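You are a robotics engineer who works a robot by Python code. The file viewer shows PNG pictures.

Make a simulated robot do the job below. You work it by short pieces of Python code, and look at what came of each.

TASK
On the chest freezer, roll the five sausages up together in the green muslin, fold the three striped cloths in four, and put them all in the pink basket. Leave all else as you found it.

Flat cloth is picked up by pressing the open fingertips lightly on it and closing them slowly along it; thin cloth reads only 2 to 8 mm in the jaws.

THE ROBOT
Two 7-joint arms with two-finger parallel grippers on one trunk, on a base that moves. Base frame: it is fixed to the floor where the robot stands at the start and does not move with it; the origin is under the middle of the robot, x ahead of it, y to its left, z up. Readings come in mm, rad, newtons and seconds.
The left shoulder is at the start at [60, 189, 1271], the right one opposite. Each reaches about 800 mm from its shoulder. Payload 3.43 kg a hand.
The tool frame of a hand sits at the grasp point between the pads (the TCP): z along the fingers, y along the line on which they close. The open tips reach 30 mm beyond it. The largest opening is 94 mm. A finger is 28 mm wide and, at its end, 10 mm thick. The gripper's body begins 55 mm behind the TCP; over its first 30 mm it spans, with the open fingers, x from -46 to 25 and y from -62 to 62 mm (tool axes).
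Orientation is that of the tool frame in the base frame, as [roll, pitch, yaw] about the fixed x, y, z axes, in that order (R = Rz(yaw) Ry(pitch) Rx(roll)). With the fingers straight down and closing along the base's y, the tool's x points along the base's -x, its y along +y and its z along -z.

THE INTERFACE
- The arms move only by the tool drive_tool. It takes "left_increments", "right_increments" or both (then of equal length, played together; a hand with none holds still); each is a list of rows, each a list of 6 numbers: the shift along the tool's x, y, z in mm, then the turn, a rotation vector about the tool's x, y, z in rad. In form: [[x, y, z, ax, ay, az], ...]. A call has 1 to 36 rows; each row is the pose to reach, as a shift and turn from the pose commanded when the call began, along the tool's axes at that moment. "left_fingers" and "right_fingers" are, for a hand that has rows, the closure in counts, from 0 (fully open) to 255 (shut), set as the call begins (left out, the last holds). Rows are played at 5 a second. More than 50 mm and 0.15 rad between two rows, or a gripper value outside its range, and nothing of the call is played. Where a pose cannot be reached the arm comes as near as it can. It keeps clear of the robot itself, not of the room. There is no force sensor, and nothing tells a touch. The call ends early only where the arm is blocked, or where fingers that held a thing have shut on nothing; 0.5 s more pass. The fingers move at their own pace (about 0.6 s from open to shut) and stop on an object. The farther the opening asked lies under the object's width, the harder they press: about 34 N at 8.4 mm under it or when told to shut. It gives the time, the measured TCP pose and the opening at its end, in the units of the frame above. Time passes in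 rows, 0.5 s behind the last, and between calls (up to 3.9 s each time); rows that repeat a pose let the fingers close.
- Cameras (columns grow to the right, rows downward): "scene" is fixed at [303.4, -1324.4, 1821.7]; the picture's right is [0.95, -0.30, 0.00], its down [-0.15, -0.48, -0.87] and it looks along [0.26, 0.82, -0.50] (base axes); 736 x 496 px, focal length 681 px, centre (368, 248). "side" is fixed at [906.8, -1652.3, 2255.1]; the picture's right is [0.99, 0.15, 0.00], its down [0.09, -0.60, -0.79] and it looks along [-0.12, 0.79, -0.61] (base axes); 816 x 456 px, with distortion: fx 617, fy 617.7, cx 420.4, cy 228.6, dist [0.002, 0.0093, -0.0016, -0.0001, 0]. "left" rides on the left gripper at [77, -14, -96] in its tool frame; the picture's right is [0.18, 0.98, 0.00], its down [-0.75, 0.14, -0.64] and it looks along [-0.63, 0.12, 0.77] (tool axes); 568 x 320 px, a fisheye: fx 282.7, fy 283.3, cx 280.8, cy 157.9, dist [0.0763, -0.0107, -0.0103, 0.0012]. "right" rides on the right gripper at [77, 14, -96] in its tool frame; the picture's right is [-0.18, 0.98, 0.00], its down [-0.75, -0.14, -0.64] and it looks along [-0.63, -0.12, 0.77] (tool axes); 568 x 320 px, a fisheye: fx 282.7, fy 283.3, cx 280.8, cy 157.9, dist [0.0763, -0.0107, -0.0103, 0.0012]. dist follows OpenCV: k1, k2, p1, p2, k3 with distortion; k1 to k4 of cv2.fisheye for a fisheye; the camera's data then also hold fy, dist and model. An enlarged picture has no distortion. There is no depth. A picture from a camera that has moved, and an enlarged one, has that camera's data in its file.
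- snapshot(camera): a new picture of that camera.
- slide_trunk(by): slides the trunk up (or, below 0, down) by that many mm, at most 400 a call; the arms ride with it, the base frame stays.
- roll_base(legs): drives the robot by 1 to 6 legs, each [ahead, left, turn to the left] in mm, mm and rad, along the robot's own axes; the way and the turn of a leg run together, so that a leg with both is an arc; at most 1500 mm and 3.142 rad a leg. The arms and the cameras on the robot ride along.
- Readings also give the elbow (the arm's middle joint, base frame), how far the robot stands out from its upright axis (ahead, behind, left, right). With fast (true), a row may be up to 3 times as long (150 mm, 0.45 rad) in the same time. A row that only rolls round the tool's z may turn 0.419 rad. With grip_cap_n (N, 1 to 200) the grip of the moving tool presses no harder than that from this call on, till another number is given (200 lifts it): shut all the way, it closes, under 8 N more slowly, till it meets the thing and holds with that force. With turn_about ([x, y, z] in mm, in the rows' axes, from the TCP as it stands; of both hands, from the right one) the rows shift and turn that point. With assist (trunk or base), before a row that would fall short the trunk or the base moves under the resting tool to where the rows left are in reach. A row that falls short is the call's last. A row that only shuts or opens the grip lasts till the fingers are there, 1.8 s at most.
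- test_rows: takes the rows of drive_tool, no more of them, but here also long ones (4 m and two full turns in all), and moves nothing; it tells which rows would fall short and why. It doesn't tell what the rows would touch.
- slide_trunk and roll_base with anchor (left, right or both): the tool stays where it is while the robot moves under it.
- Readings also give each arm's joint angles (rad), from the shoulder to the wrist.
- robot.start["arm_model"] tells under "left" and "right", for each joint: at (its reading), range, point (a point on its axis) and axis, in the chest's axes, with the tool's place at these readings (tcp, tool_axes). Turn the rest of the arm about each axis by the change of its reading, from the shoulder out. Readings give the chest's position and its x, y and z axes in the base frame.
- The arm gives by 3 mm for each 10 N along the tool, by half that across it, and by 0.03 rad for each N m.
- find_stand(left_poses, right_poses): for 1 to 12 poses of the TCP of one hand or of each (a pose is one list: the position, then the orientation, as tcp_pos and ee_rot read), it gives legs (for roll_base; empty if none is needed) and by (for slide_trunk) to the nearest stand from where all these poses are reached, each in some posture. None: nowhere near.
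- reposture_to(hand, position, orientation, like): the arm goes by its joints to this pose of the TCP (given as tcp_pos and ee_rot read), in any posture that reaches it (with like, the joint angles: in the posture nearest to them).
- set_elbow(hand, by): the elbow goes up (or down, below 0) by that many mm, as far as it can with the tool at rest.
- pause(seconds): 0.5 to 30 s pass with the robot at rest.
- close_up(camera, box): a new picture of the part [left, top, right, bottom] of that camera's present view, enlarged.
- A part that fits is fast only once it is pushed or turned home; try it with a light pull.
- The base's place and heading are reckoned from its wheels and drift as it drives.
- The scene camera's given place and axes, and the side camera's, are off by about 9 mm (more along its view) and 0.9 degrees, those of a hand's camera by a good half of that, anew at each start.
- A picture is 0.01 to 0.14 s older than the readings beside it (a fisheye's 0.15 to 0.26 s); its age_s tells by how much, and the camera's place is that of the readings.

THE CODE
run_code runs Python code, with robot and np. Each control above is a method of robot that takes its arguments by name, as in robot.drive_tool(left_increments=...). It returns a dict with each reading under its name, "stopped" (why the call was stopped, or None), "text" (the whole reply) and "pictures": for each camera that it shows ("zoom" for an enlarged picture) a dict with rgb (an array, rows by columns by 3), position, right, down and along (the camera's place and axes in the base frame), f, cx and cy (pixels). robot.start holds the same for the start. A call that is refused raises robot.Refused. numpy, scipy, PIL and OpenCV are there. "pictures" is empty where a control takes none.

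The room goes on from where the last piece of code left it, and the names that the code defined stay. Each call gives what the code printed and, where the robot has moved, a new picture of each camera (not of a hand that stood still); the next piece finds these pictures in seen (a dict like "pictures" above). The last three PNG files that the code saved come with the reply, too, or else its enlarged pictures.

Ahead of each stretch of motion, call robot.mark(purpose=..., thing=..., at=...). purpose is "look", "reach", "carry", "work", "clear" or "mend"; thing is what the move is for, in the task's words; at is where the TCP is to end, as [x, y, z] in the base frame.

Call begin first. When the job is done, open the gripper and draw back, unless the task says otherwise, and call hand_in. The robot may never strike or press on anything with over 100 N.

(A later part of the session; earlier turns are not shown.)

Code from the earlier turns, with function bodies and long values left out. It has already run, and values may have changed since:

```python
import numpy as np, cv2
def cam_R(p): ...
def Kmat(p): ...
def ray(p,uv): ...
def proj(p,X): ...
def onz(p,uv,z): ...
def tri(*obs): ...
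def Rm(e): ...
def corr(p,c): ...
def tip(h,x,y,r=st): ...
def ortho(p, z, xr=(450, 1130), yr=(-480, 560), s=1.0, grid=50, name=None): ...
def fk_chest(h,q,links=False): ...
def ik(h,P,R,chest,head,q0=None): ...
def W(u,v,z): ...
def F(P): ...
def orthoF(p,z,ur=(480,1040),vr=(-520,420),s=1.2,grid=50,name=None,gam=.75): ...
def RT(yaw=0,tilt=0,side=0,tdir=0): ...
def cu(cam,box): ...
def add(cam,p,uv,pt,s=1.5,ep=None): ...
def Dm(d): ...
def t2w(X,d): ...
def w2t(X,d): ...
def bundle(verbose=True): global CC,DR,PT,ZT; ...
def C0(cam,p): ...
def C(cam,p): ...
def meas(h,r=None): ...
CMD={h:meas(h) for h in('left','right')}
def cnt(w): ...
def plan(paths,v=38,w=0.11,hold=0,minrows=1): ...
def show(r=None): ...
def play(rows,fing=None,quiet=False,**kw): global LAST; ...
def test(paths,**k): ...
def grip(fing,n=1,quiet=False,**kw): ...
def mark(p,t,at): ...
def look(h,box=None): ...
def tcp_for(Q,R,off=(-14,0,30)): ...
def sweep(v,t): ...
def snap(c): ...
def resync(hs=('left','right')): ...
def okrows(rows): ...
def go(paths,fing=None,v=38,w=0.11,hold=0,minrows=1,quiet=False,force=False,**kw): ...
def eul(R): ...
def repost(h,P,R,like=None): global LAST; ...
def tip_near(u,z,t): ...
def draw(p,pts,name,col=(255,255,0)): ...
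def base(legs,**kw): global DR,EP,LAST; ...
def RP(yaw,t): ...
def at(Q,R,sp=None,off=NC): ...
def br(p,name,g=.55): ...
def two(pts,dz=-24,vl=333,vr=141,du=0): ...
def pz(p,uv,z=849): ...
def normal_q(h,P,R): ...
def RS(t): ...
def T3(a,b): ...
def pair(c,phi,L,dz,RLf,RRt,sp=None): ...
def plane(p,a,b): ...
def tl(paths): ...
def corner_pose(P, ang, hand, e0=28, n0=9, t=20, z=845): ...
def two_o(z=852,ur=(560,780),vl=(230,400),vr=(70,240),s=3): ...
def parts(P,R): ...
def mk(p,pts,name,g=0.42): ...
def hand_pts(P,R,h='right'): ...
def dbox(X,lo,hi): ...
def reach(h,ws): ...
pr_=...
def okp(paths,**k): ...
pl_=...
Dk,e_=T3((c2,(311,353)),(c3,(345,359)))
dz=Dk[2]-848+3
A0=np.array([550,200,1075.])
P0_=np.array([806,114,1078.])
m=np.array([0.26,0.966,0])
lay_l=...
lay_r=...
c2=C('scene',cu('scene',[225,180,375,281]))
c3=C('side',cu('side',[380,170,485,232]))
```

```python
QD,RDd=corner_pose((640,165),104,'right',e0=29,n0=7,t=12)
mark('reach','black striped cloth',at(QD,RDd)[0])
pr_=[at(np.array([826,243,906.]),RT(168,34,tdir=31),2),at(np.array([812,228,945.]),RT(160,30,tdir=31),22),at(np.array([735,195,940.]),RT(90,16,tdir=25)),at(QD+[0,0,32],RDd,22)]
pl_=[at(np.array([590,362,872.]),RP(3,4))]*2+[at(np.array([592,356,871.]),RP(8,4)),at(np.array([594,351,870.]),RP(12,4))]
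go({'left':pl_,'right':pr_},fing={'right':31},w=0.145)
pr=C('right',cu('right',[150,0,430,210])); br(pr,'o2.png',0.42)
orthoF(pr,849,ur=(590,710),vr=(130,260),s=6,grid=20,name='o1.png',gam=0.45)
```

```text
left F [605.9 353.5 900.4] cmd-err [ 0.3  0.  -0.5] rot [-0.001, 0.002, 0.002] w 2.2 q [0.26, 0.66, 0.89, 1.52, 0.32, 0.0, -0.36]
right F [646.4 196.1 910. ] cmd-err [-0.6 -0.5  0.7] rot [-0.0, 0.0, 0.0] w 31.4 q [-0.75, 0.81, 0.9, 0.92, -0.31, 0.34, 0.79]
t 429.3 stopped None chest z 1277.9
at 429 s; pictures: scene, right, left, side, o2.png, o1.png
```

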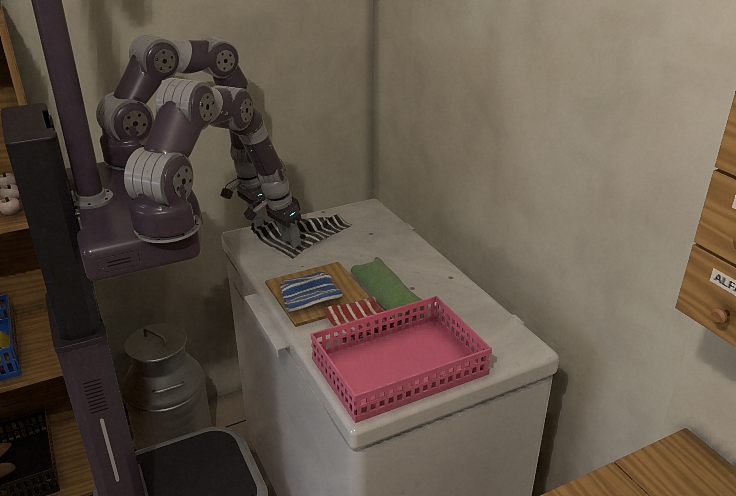

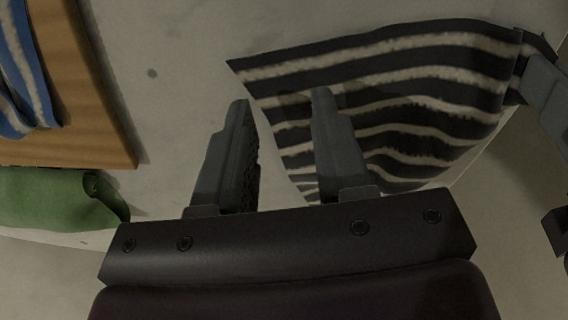

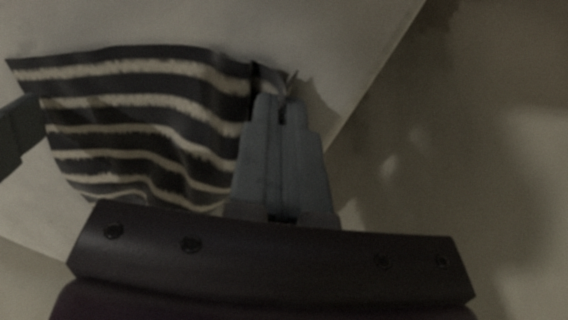

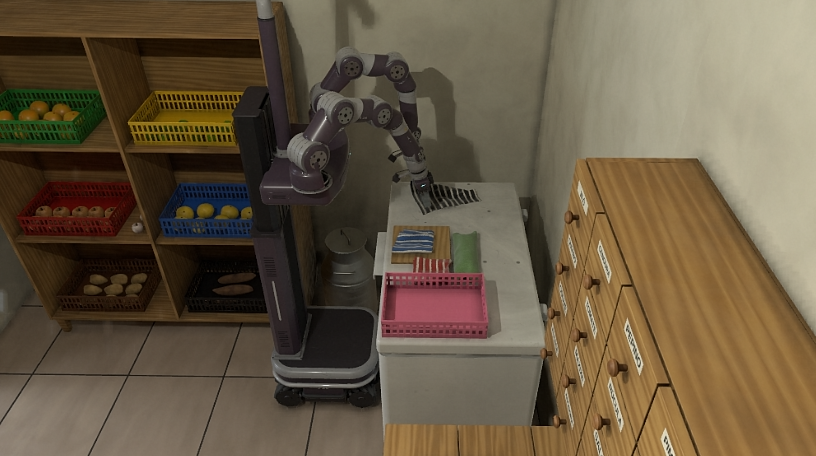

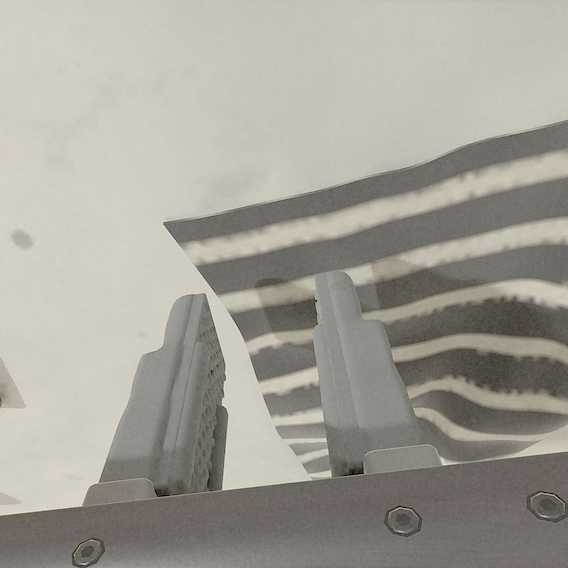

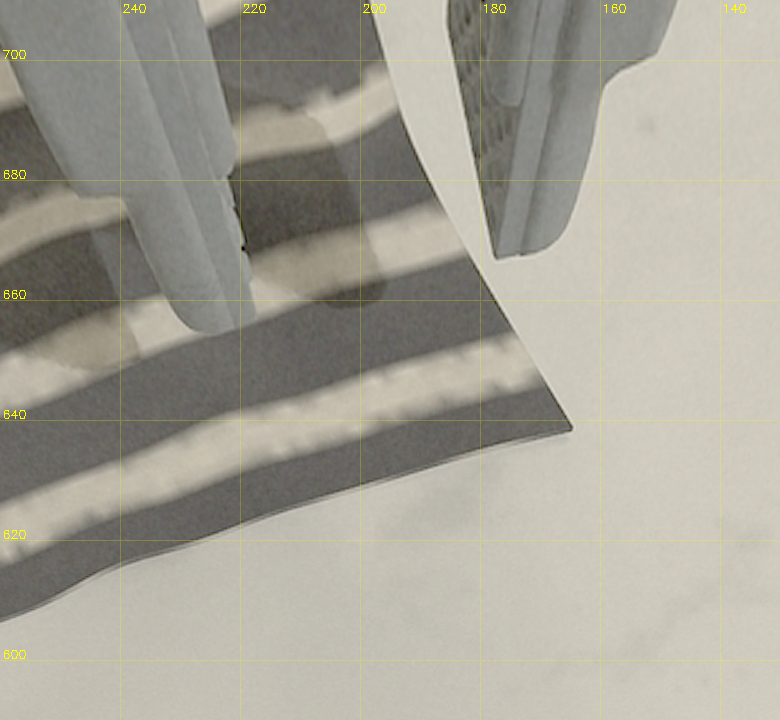

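```python
QD,RDd=corner_pose((638.5,165),106,'right',e0=30,n0=7,t=13,z=845.8)
go({'right':[at(QD+[0,0,10],RDd,16),at(QD,RDd,7)]})
go({'right':[at(QD,RDd)]},fing={'right':0},grip_cap_n=16,hold=4)
pr=C('right',cu('right',[170,10,568,190])); br(pr,'o1.png',0.42)
print(QD, np.linalg.norm(QD+[0,0,4]-[594,351,870]))
```

```text
left F [605.4 353.5 900.8] cmd-err [-0.2 -0.  -0.1] rot [-0.0, -0.0, 0.002] w 2.2 q [0.26, 0.66, 0.88, 1.52, 0.32, 0.0, -0.36]
right F [643.6 198.3 882. ] cmd-err [-0.   0.7  3.8] rot [0.001, -0.001, 0.002] w 31.4 q [-0.76, 0.9, 0.91, 0.86, -0.37, 0.29, 0.82]
t 430.4 stopped None chest z 1278.5
left F [605.6 353.7 900.7] cmd-err [ 0.   0.3 -0.2] rot [-0.0, -0.0, 0.002] w 2.2 q [0.26, 0.66, 0.88, 1.52, 0.32, 0.0, -0.36]
right F [644.  198.8 881.9] cmd-err [0.5 1.1 3.7] rot [0.004, -0.002, -0.003] w 1.9 q [-0.75, 0.9, 0.91, 0.86, -0.37, 0.29, 0.82]
t 433.2 stopped None chest z 1278.4
[637.  195.8 845.8] 162.32918436103557
at 433 s; pictures: scene, right, side, o1.png
```

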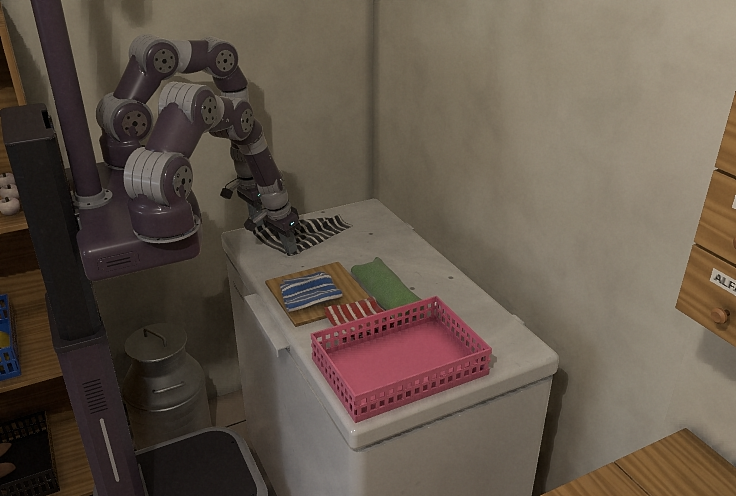

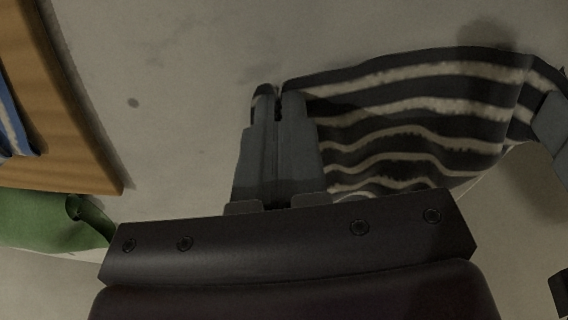

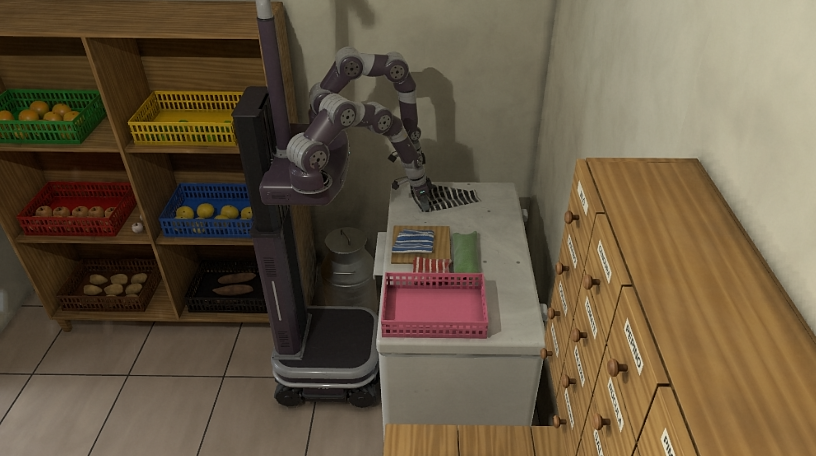

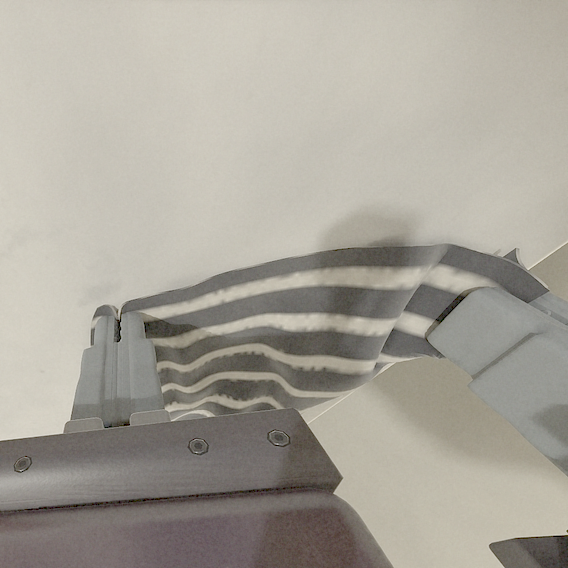

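```python
wp=[pair((615,272,892),104,166,-8,RP(11,4),RP(14,11),18),
    pair((600,258,1000),97,170,0,RP(6,2),RP(7,9),30),
    pair((562,243,1110),91,171,0,RP(0,2),RP(0,5),28),
    pair((550,240,1120),90,171,0,RP(0,2),RP(0,3),12)]
paths={'left':[w[0] for w in wp],'right':[w[1] for w in wp]}
mark('work','black striped cloth',wp[-1][0][0])
go(paths,grip_cap_n=28,hold=2)
c2=C('scene',cu('scene',[200,140,320,265])); br(c2,'o2.png',0.42)
c3=C('side',cu('side',[370,125,460,215])); br(c3,'o3.png',0.42)
pr=C('right',cu('right',[230,0,568,130])); br(pr,'o1.png',0.42)
```

```text
left F [ 563.2  325.8 1150.8] cmd-err [0.3 0.3 0.3] rot [-0.006, -0.0, -0.002] w 2.2 q [0.2, 0.08, 0.32, 2.22, 0.02, 0.49, -0.22]
right F [ 562.   154.7 1151.3] cmd-err [-0.4  0.2  0.6] rot [0.0, -0.002, -0.003] w 1.6 q [-0.78, -0.02, 0.92, 1.39, -0.05, 0.8, 0.82]
t 436.4 stopped None chest z 1282.0
at 437 s; pictures: scene, right, left, side, o2.png, o3.png, o1.png
```

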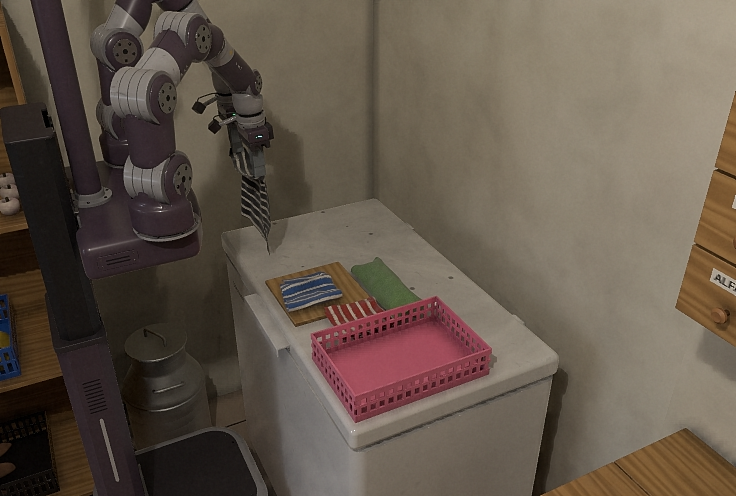

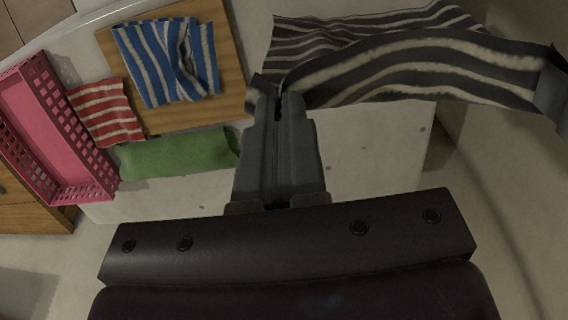

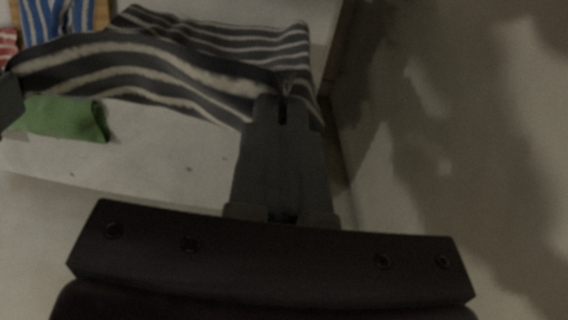

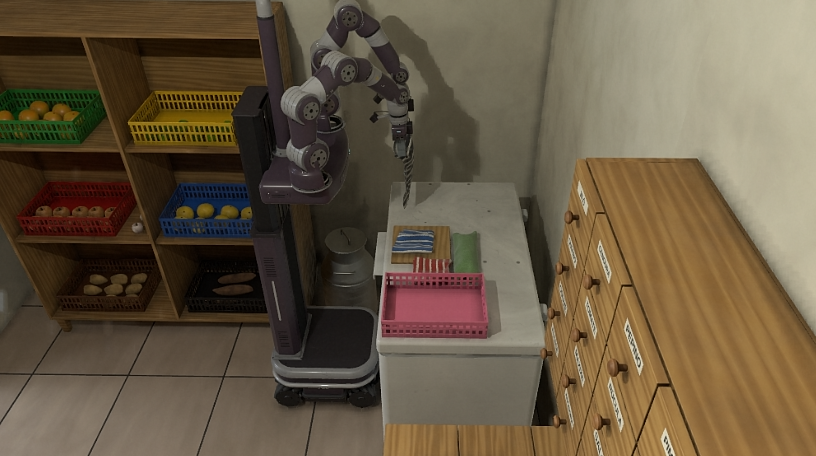

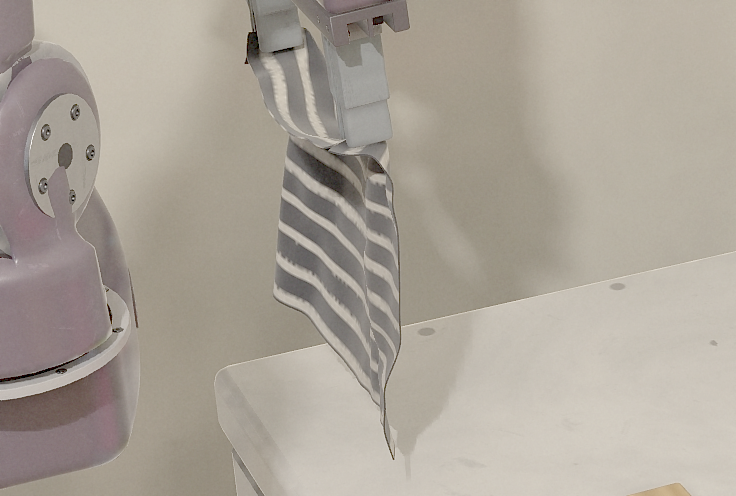

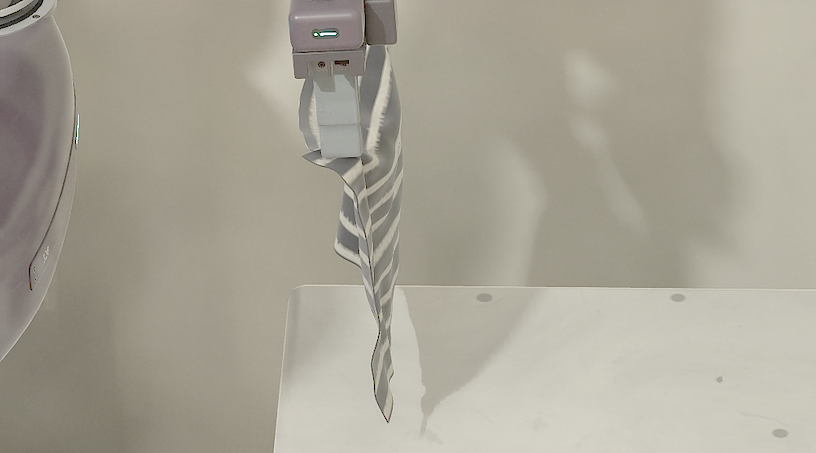

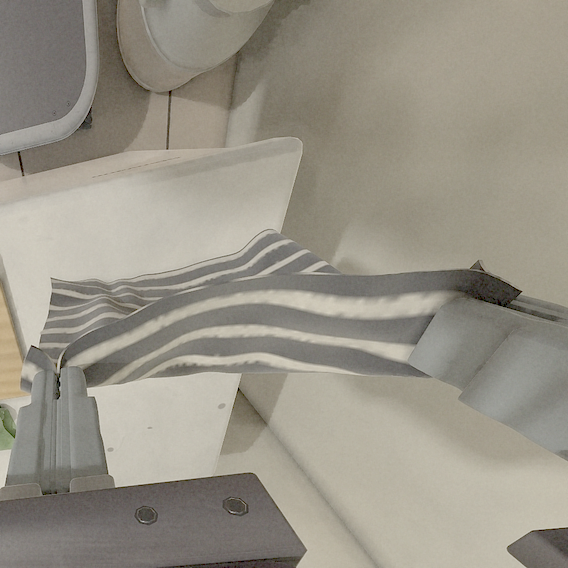

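```python
c2=C('scene',cu('scene',[200,140,320,265])); br(c2,'o2.png',0.42)
c3=C('side',cu('side',[370,125,460,215]))
pr=C('right',cu('right',[250,0,520,90])); br(pr,'o1.png',0.42)
pl=C('left',cu('left',[90,0,350,140])); br(pl,'o3.png',0.4)
```

```text
at 439 s; pictures: o2.png, o1.png, o3.png
```

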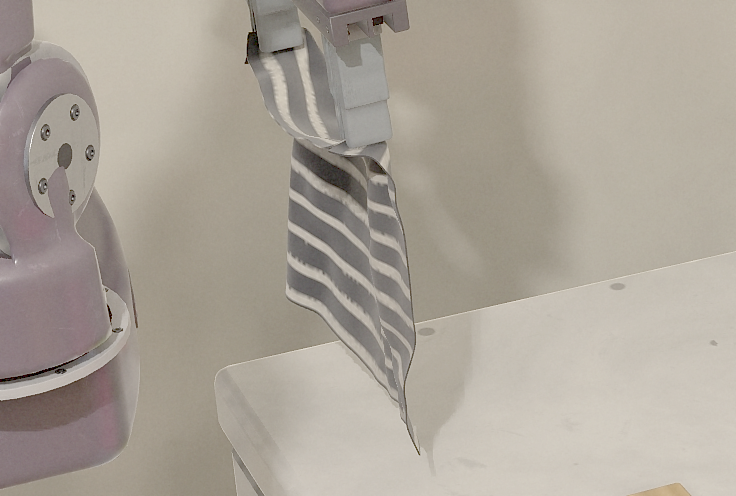

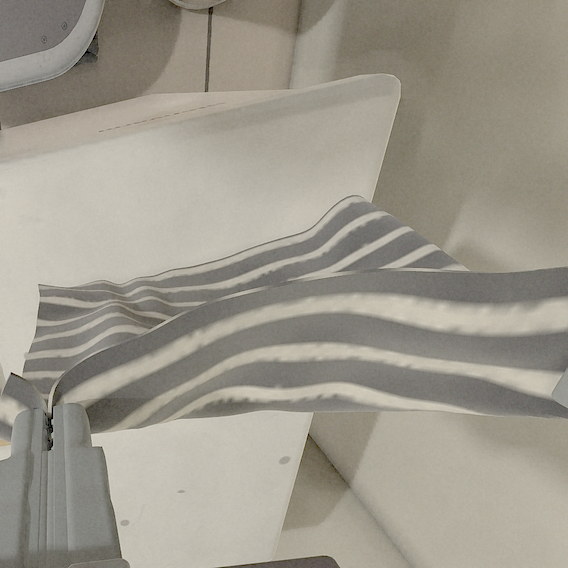

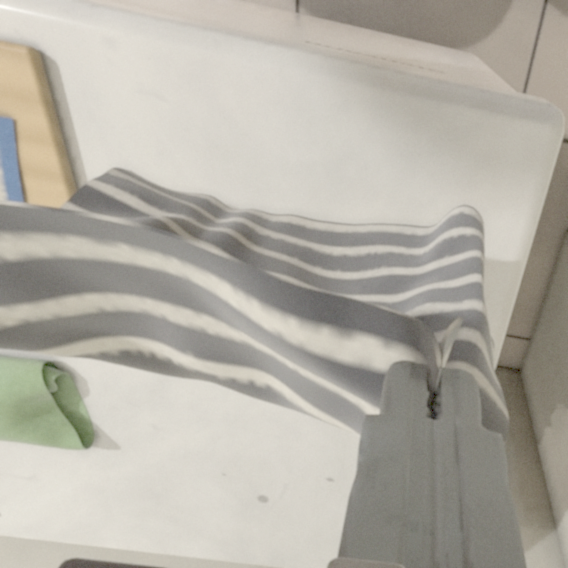

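```python
a_=T3((c2,(419,455)),(pr,(39,284))); print(a_,T3((c2,(419,455)),(pl,(113,168))))
b_=T3((c2,(286,297)),(pr,(355,196))); print(b_,T3((c2,(286,297)),(pl,(468,206))))
print(np.linalg.norm(a_[0]-b_[0]))
c3=C('side',cu('side',[395,140,425,200])); br(c3,'o3.png',0.42)
pl2=C('left',cu('left',[270,5,335,70])); br(pl2,'o2.png',0.4)
```

```text
(array([576.7, 143.5, 889.3]), [1.3, 1.3]) (array([576.6, 133.2, 896.4]), [1.9, 1.9])
(array([554. , 350.9, 916.6]), [0.9, 0.9]) (array([554.5, 344.8, 920. ]), [1.2, 1.2])
210.41706204583315
at 439 s; pictures: o3.png, o2.png
```

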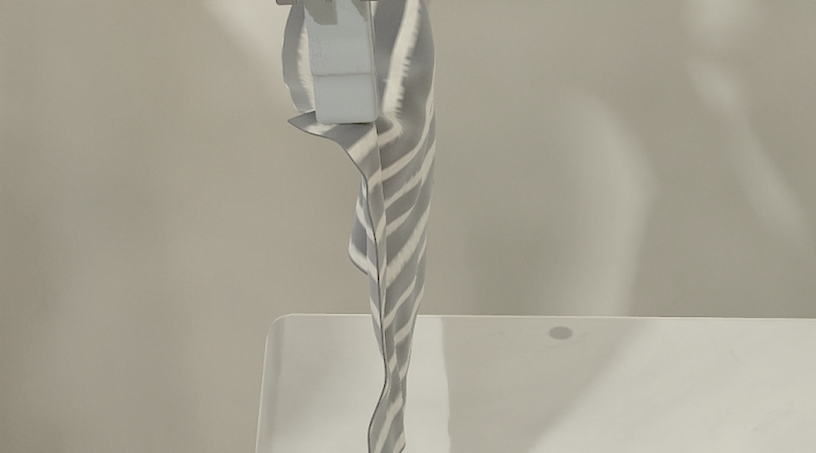

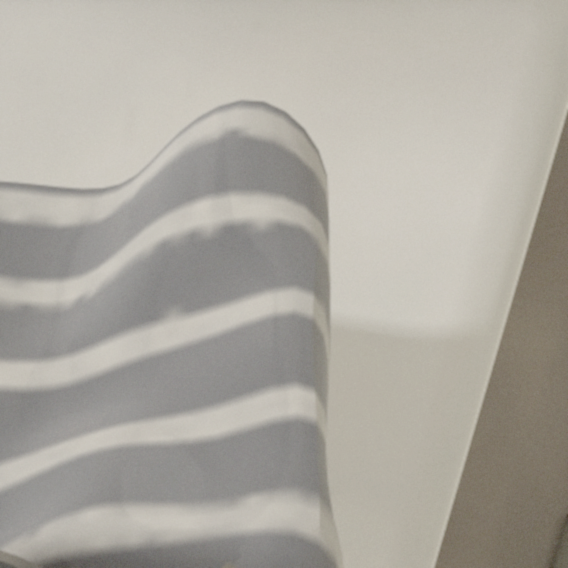

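```python
wl=at(np.array([550,325,1062.]),RP(0,0),18); wr=at(np.array([556,157,1098.]),RP(0,3),18)
go({'left':[wl],'right':[wr]},hold=3)
c2=C('scene',cu('scene',[200,150,320,275])); br(c2,'o2.png',0.42)
c3=C('side',cu('side',[370,135,460,225])); br(c3,'o3.png',0.42)
pl=C('left',cu('left',[90,0,370,140])); br(pl,'o1.png',0.4)
```

```text
left F [ 564.   325.2 1091.7] cmd-err [ 0.   0.2 -0.3] rot [-0.004, 0.004, -0.004] w 2.2 q [0.2, 0.23, 0.41, 2.17, 0.01, 0.33, -0.2]
right F [ 568.4  156.6 1129.1] cmd-err [-0.1 -0.4  0.4] rot [0.0, -0.002, -0.003] w 1.6 q [-0.78, 0.04, 0.94, 1.36, -0.06, 0.75, 0.82]
t 441.0 stopped None chest z 1282.0
at 441 s; pictures: scene, right, left, side, o2.png, o3.png, o1.png
```

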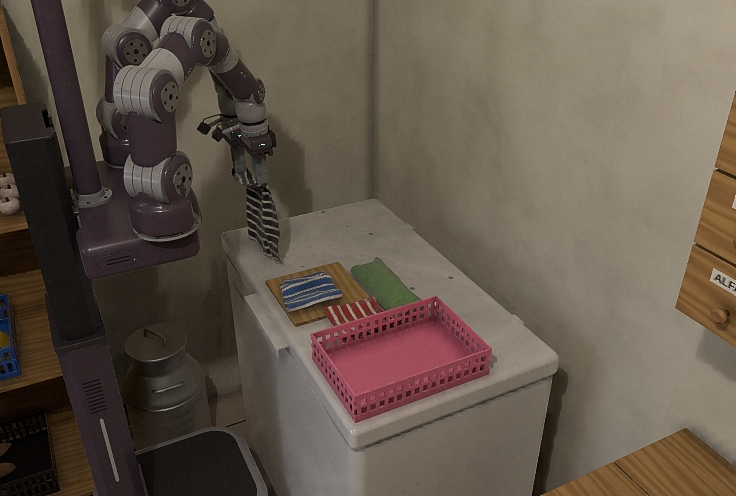

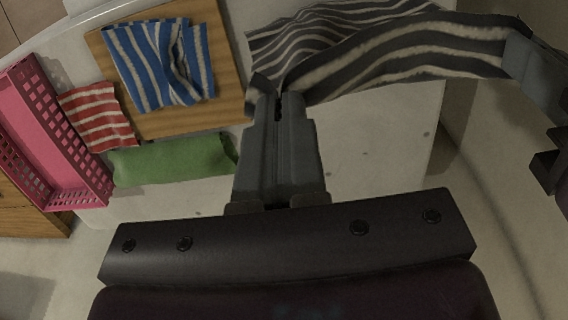

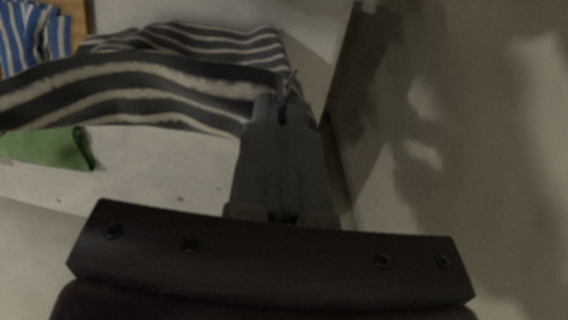

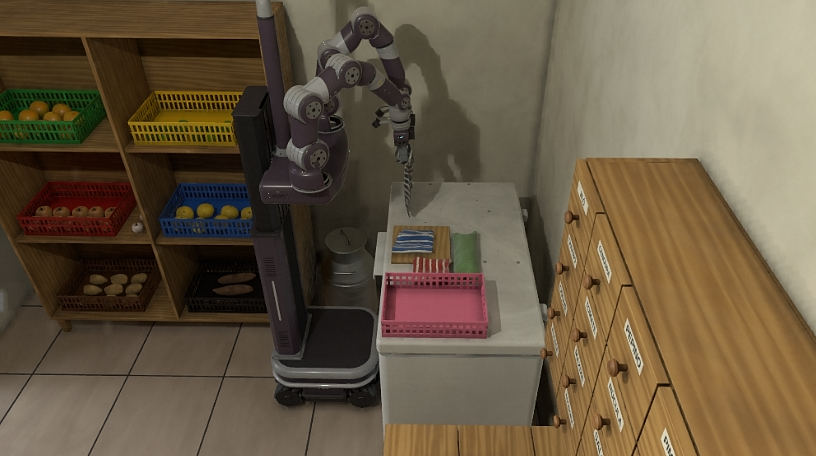

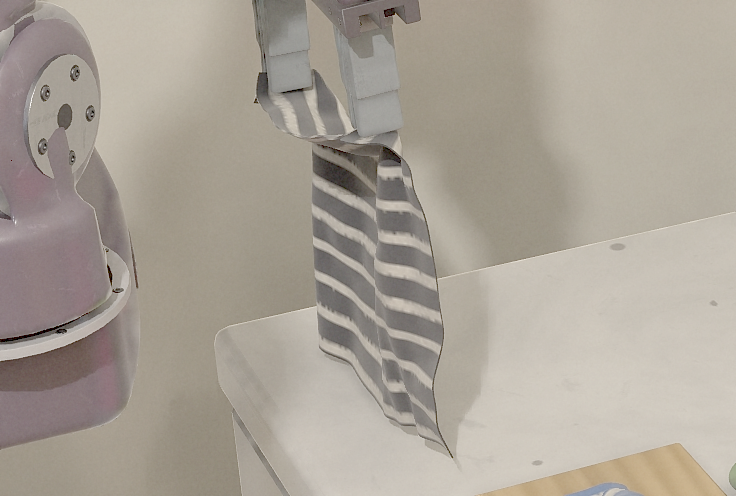

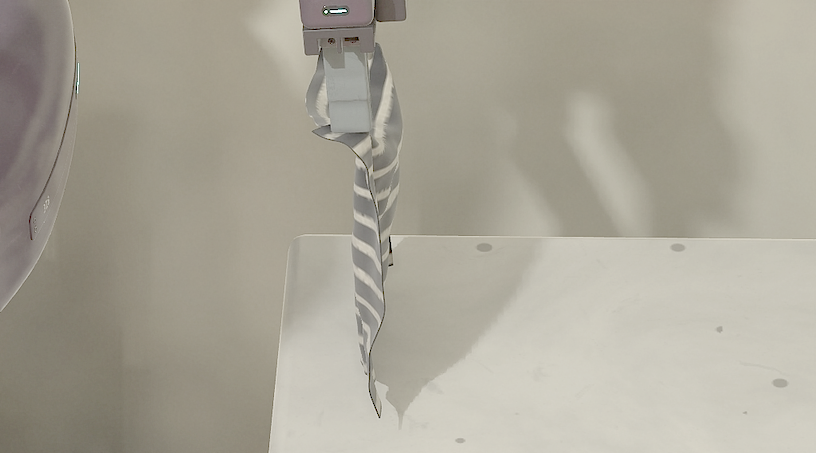

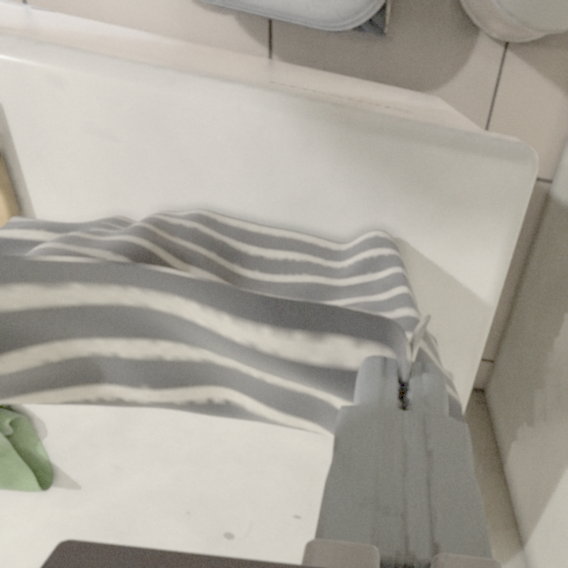

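```python
Lp=[(547,347,1070,0,32,16),(545,362,1066,0,30,12),(547,359,1055,0,28,8),(560,340,1050,1,26,10),(584,322,1040,3,24,14),(638,321,994,7,22,22),(690,321,950,10,20,22)]
paths={'left':[at(np.array([u,v_,z]),RP(0,t),sp) for u,v_,z,t,d,sp in Lp],'right':[at(np.array([u+6,v_-169,z+d]),RP(0,t+5),sp) for u,v_,z,t,d,sp in Lp]}
mark('work','black striped cloth',paths['left'][-1][0])
go(paths)
c2=C('scene',cu('scene',[235,180,375,275])); br(c2,'o2.png',0.42)
c3=C('side',cu('side',[385,165,485,230])); br(c3,'o3.png',0.42)
orthoF(c3,849,ur=(540,800),vr=(80,400),s=3,grid=20,name='o1.png',gam=0.45)
```

```text
left F [699.1 321.1 981.8] cmd-err [ 0.6  0.1 -0.2] rot [-0.004, -0.0, 0.001] w 2.2 q [0.13, 0.7, 0.46, 1.67, 0.2, 0.13, -0.32]
right F [ 700.7  152.  1002.6] cmd-err [-1.  0. -0.] rot [-0.002, -0.005, 0.003] w 1.6 q [-0.63, 0.56, 0.94, 0.98, -0.35, 0.47, 0.92]
t 445.3 stopped None chest z 1282.1
at 445 s; pictures: scene, right, left, side, o2.png, o3.png, o1.png
```

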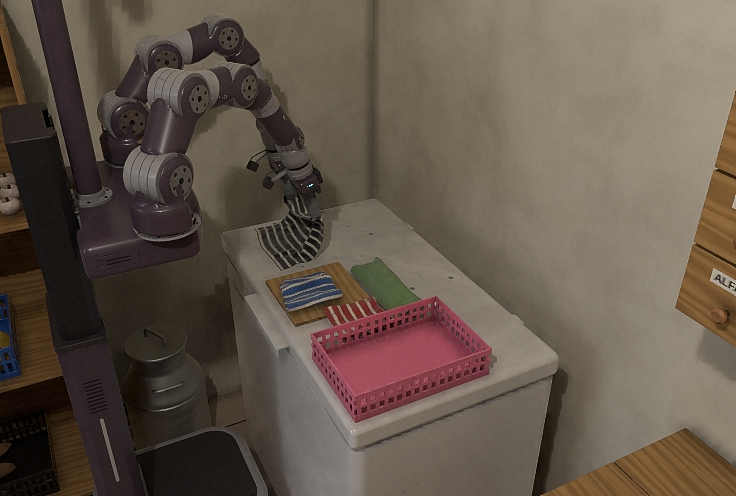

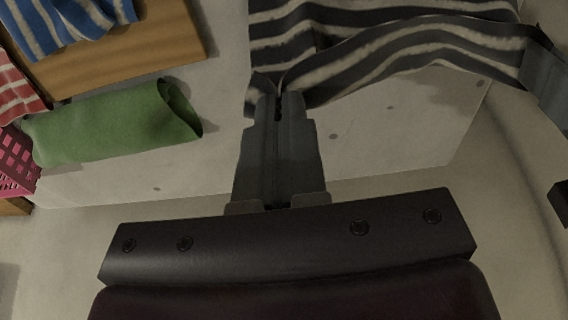

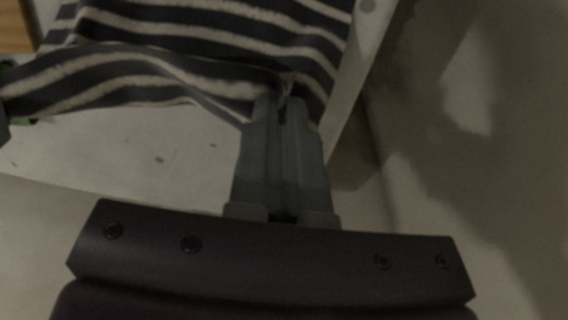

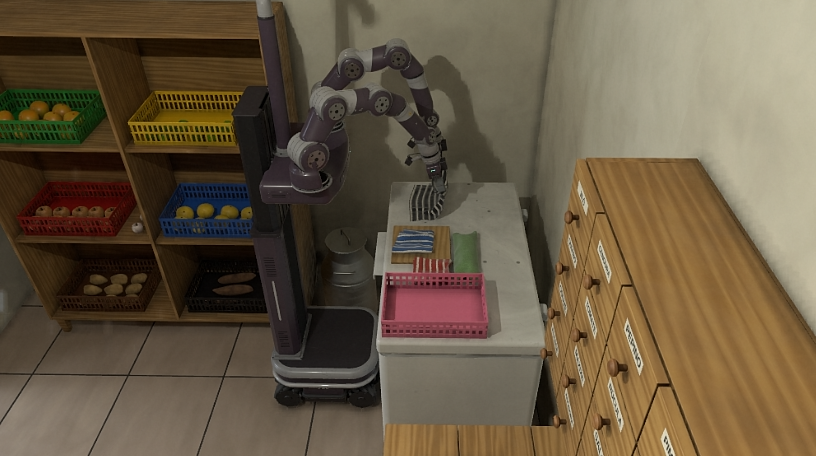

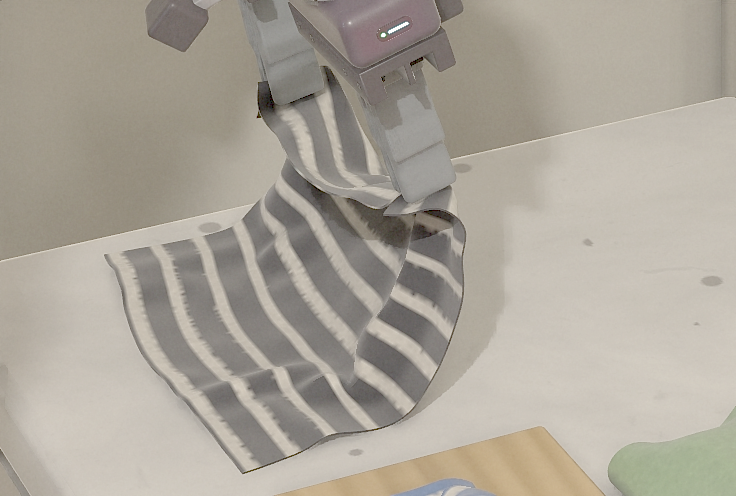

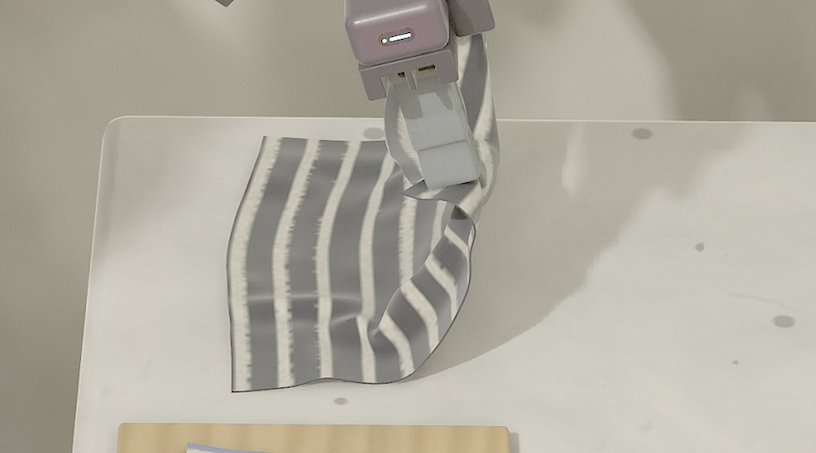

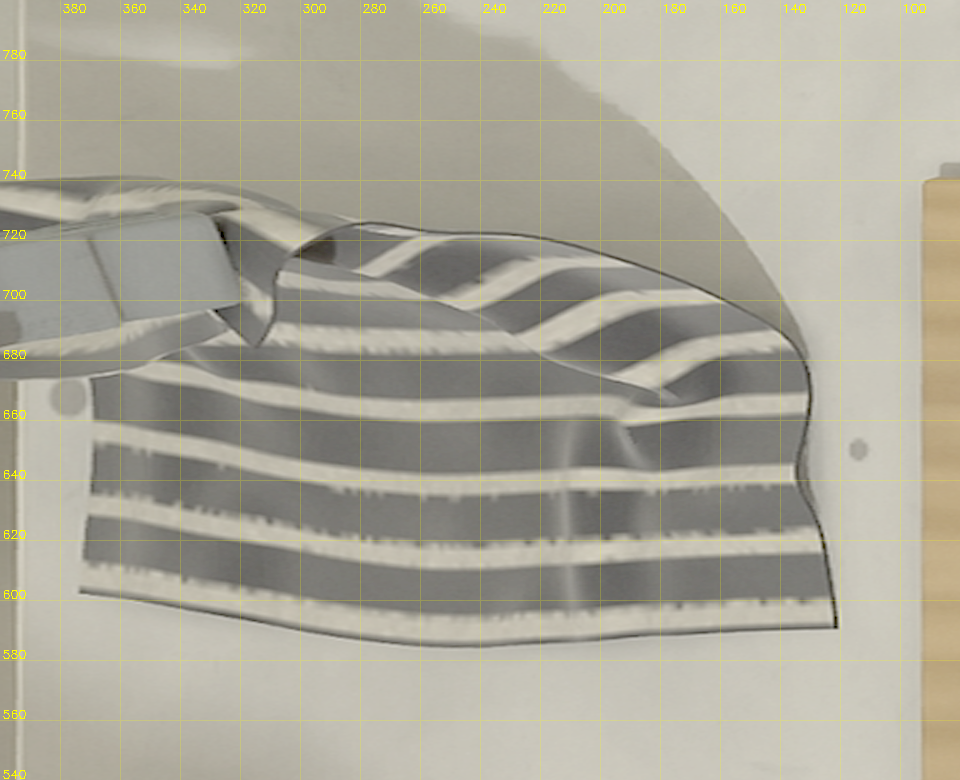

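```python
show()
pl=snap('left');pr=snap('right')
br(pl,'pl.png',0.5); br(pr,'pr.png',0.5)
ps=C('scene',cu('scene',[215,150,395,285])); br(ps,'ps.png',0.5)
```

```text
left F [699.1 321.1 981.8] cmd-err [ 0.6  0.1 -0.2] rot [-0.004, -0.0, 0.001] w 2.2 q [0.13, 0.7, 0.46, 1.67, 0.2, 0.13, -0.32]
right F [ 700.7  152.  1002.6] cmd-err [-1.  0. -0.] rot [-0.002, -0.005, 0.003] w 1.6 q [-0.63, 0.56, 0.94, 0.98, -0.35, 0.47, 0.92]
t 445.3 stopped None chest z 1282.1
at 445 s; pictures: pl.png, pr.png, ps.png
```

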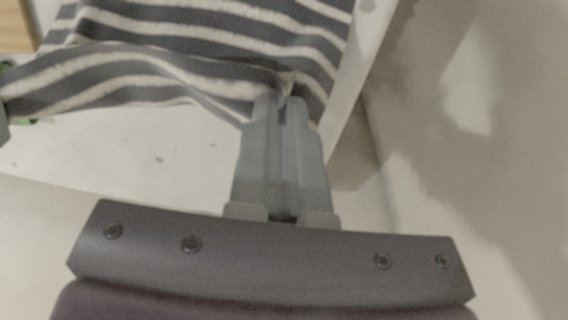

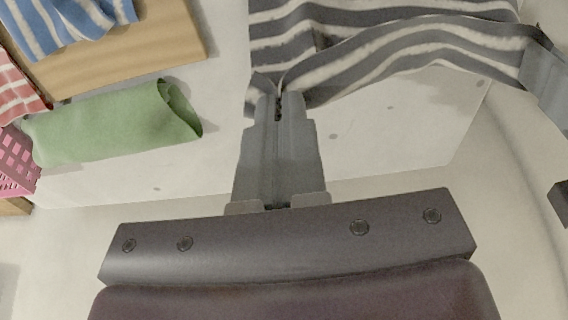

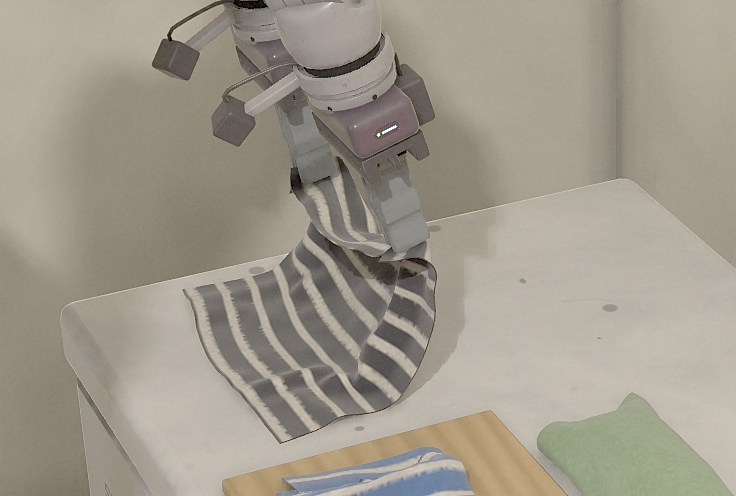

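```python
print(CMD)
pd=C('side',cu('side',[375,150,495,240])); br(pd,'pd.png',0.5)
orthoF(ps,850,ur=(520,820),vr=(70,420),s=2,grid=50,name='o1.png',gam=0.5)
orthoF(pd,850,ur=(520,820),vr=(70,420),s=2,grid=50,name='o2.png',gam=0.5)
```

```text
{'left': (array([645.7, 417.4, 982. ]), array([[-1. , -0.1,  0.2],
       [-0.1,  1. ,  0. ],
       [-0.2,  0. , -1. ]])), 'right': (array([ 672.9,  250.5, 1002.6]), array([[-1. , -0.1,  0.3],
       [-0.1,  1. ,  0. ],
       [-0.3,  0. , -1. ]]))}
at 445 s; pictures: pd.png, o1.png, o2.png
```

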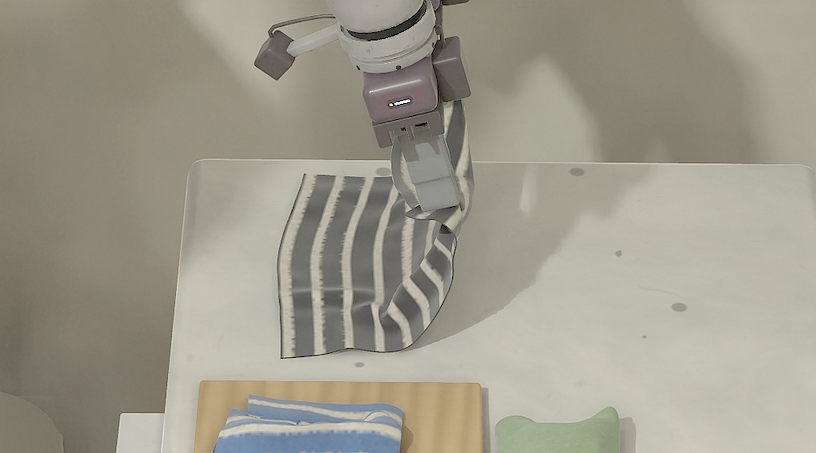

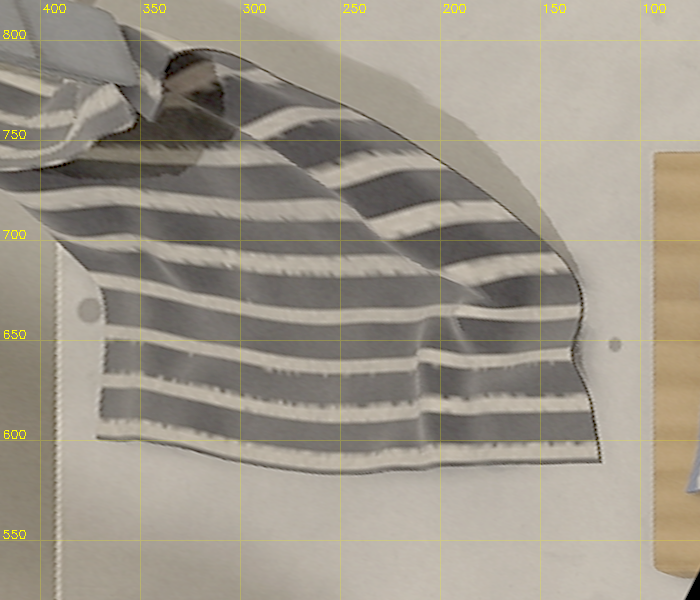

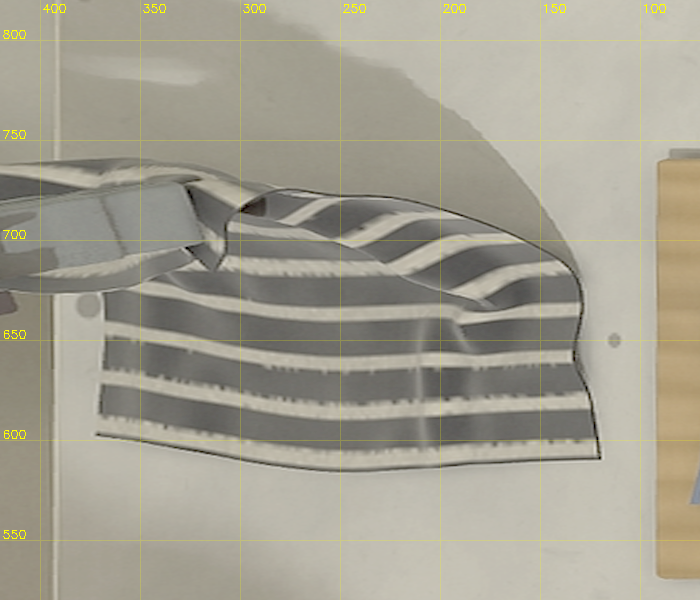

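```python
RL=RP(0,10);RR=RP(0,15)
paths={'left':[at((694,326,922),RL),at((664,329,890),RL),at((626,331,868),RL)],
       'right':[at((696,158,934),RR),at((660,162,894),RR),at((618,163,868),RR)]}
print(okp(paths))
mark('work','black striped cloth: first fold',(630,247,900))
go(paths,v=22)
pl=snap('left');pr=snap('right')
two_o(851,ur=(560,760))
ps=C('scene',cu('scene',[215,160,385,285])); br(ps,'ps.png',0.5)
pd=C('side',cu('side',[375,160,485,235])); br(pd,'pd.png',0.5)
```

```text
True
left F [635.  331.5 899.9] cmd-err [ 0.4  0.5 -0.1] rot [-0.006, -0.0, 0.001] w 2.2 q [0.19, 0.47, 1.3, 1.15, 0.61, 0.06, -0.79]
right F [624.2 162.9 901.2] cmd-err [ 0.5 -0.1  0.6] rot [-0.003, 0.002, 0.003] w 1.6 q [-0.76, 0.66, 1.2, 0.83, -0.62, 0.31, 1.34]
t 447.6 stopped None chest z 1282.1
at 448 s; pictures: scene, right, left, side, o1.png, ps.png, pd.png
```

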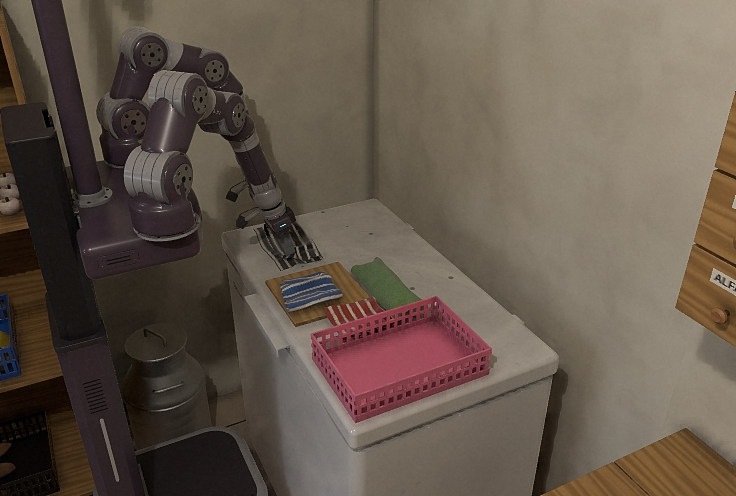

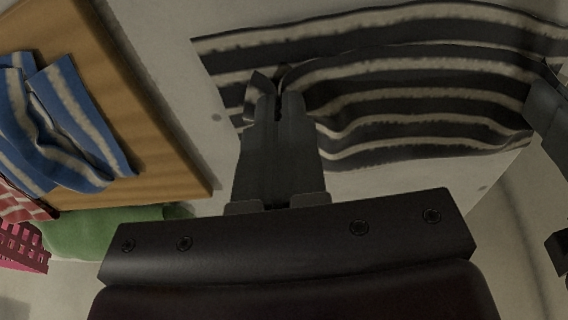

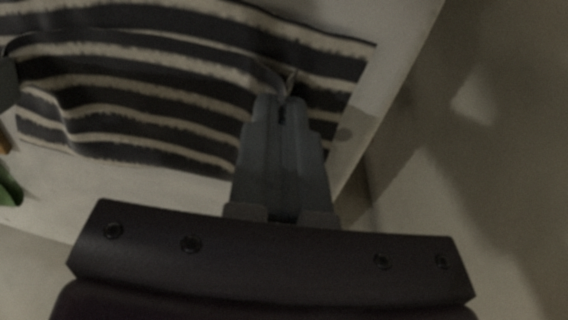

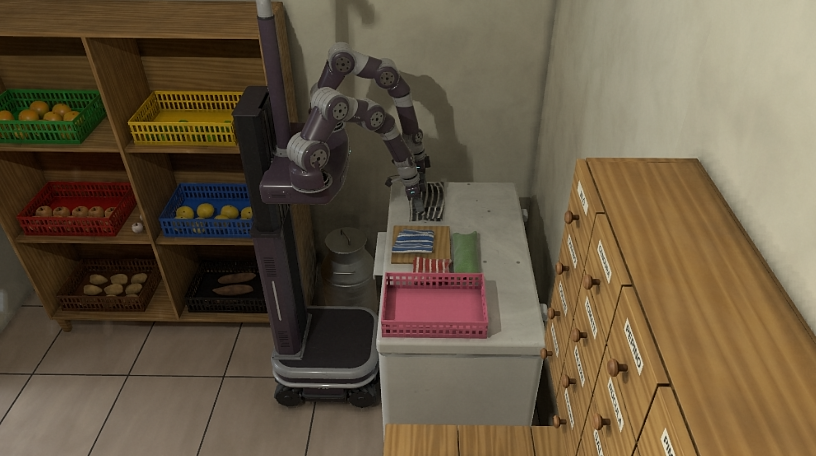

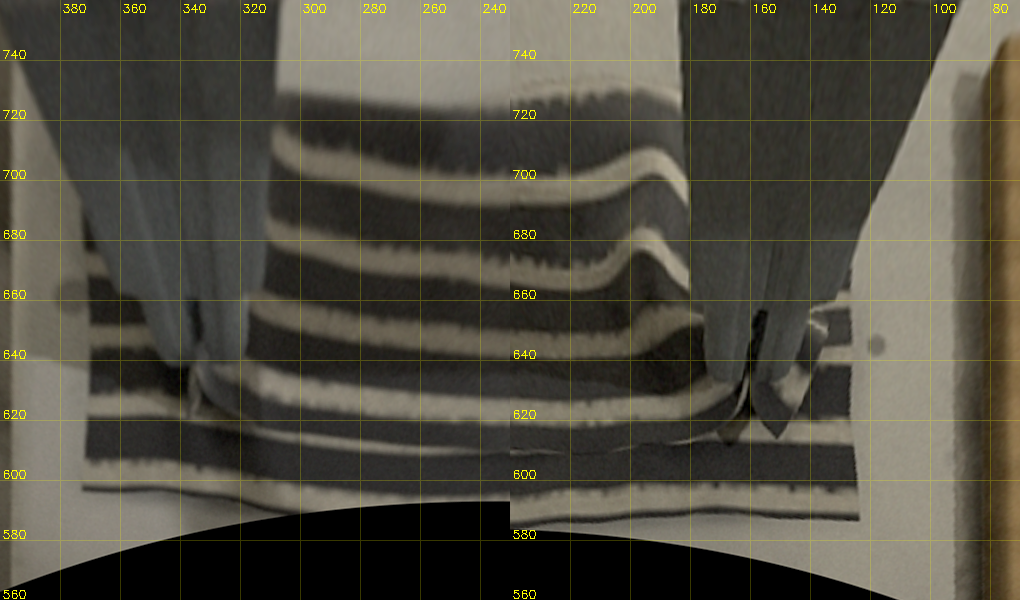

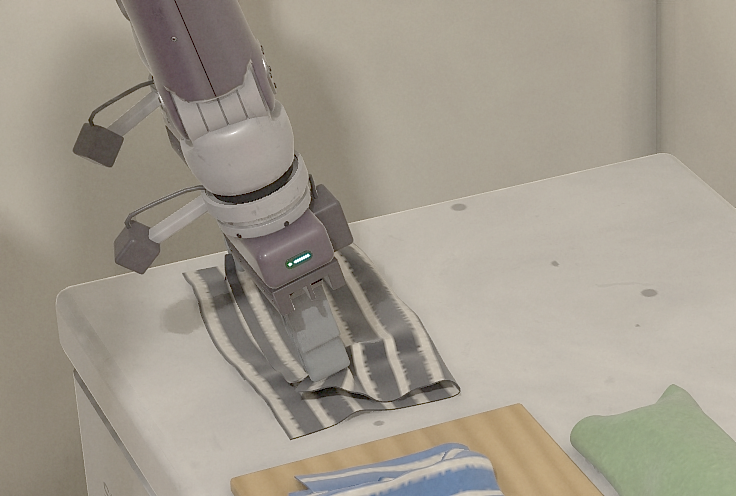

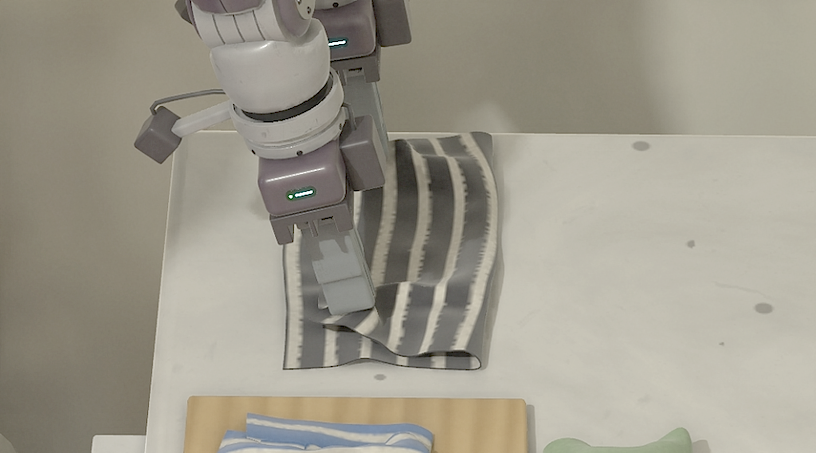

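```python
paths={'left':[at((610,331,861),RL),at((602,331,853.5),RL)],
       'right':[at((603,163,861),RR),at((595,163,854),RR)]}
p2={'left':paths['left']+[at((602,347,853.5),RL),at((604,352,880),RL)],'right':paths['right']+[at((595,147,854),RR),at((597,142,880),RR)]}
print(okp(p2))
mark('work','black striped cloth: first fold',(606,247,885))
go(paths,v=14)
pl=snap('left');pr=snap('right')
two_o(851,ur=(560,760))
ps=C('scene',cu('scene',[215,180,365,285])); br(ps,'ps.png',0.5)
pd=C('side',cu('side',[385,170,475,230])); br(pd,'pd.png',0.5)
```

```text
True
left F [610.3 331.4 885.2] cmd-err [-0.3  0.4 -0.3] rot [-0.006, -0.0, 0.001] w 2.2 q [0.21, 0.38, 1.53, 1.0, 0.64, 0.07, -0.85]
right F [600.3 163.5 886.7] cmd-err [-0.5  0.5  0.1] rot [-0.003, -0.0, 0.003] w 1.6 q [-0.81, 0.65, 1.3, 0.78, -0.69, 0.3, 1.45]
t 448.7 stopped None chest z 1282.0
at 449 s; pictures: scene, right, left, side, o1.png, ps.png, pd.png
```

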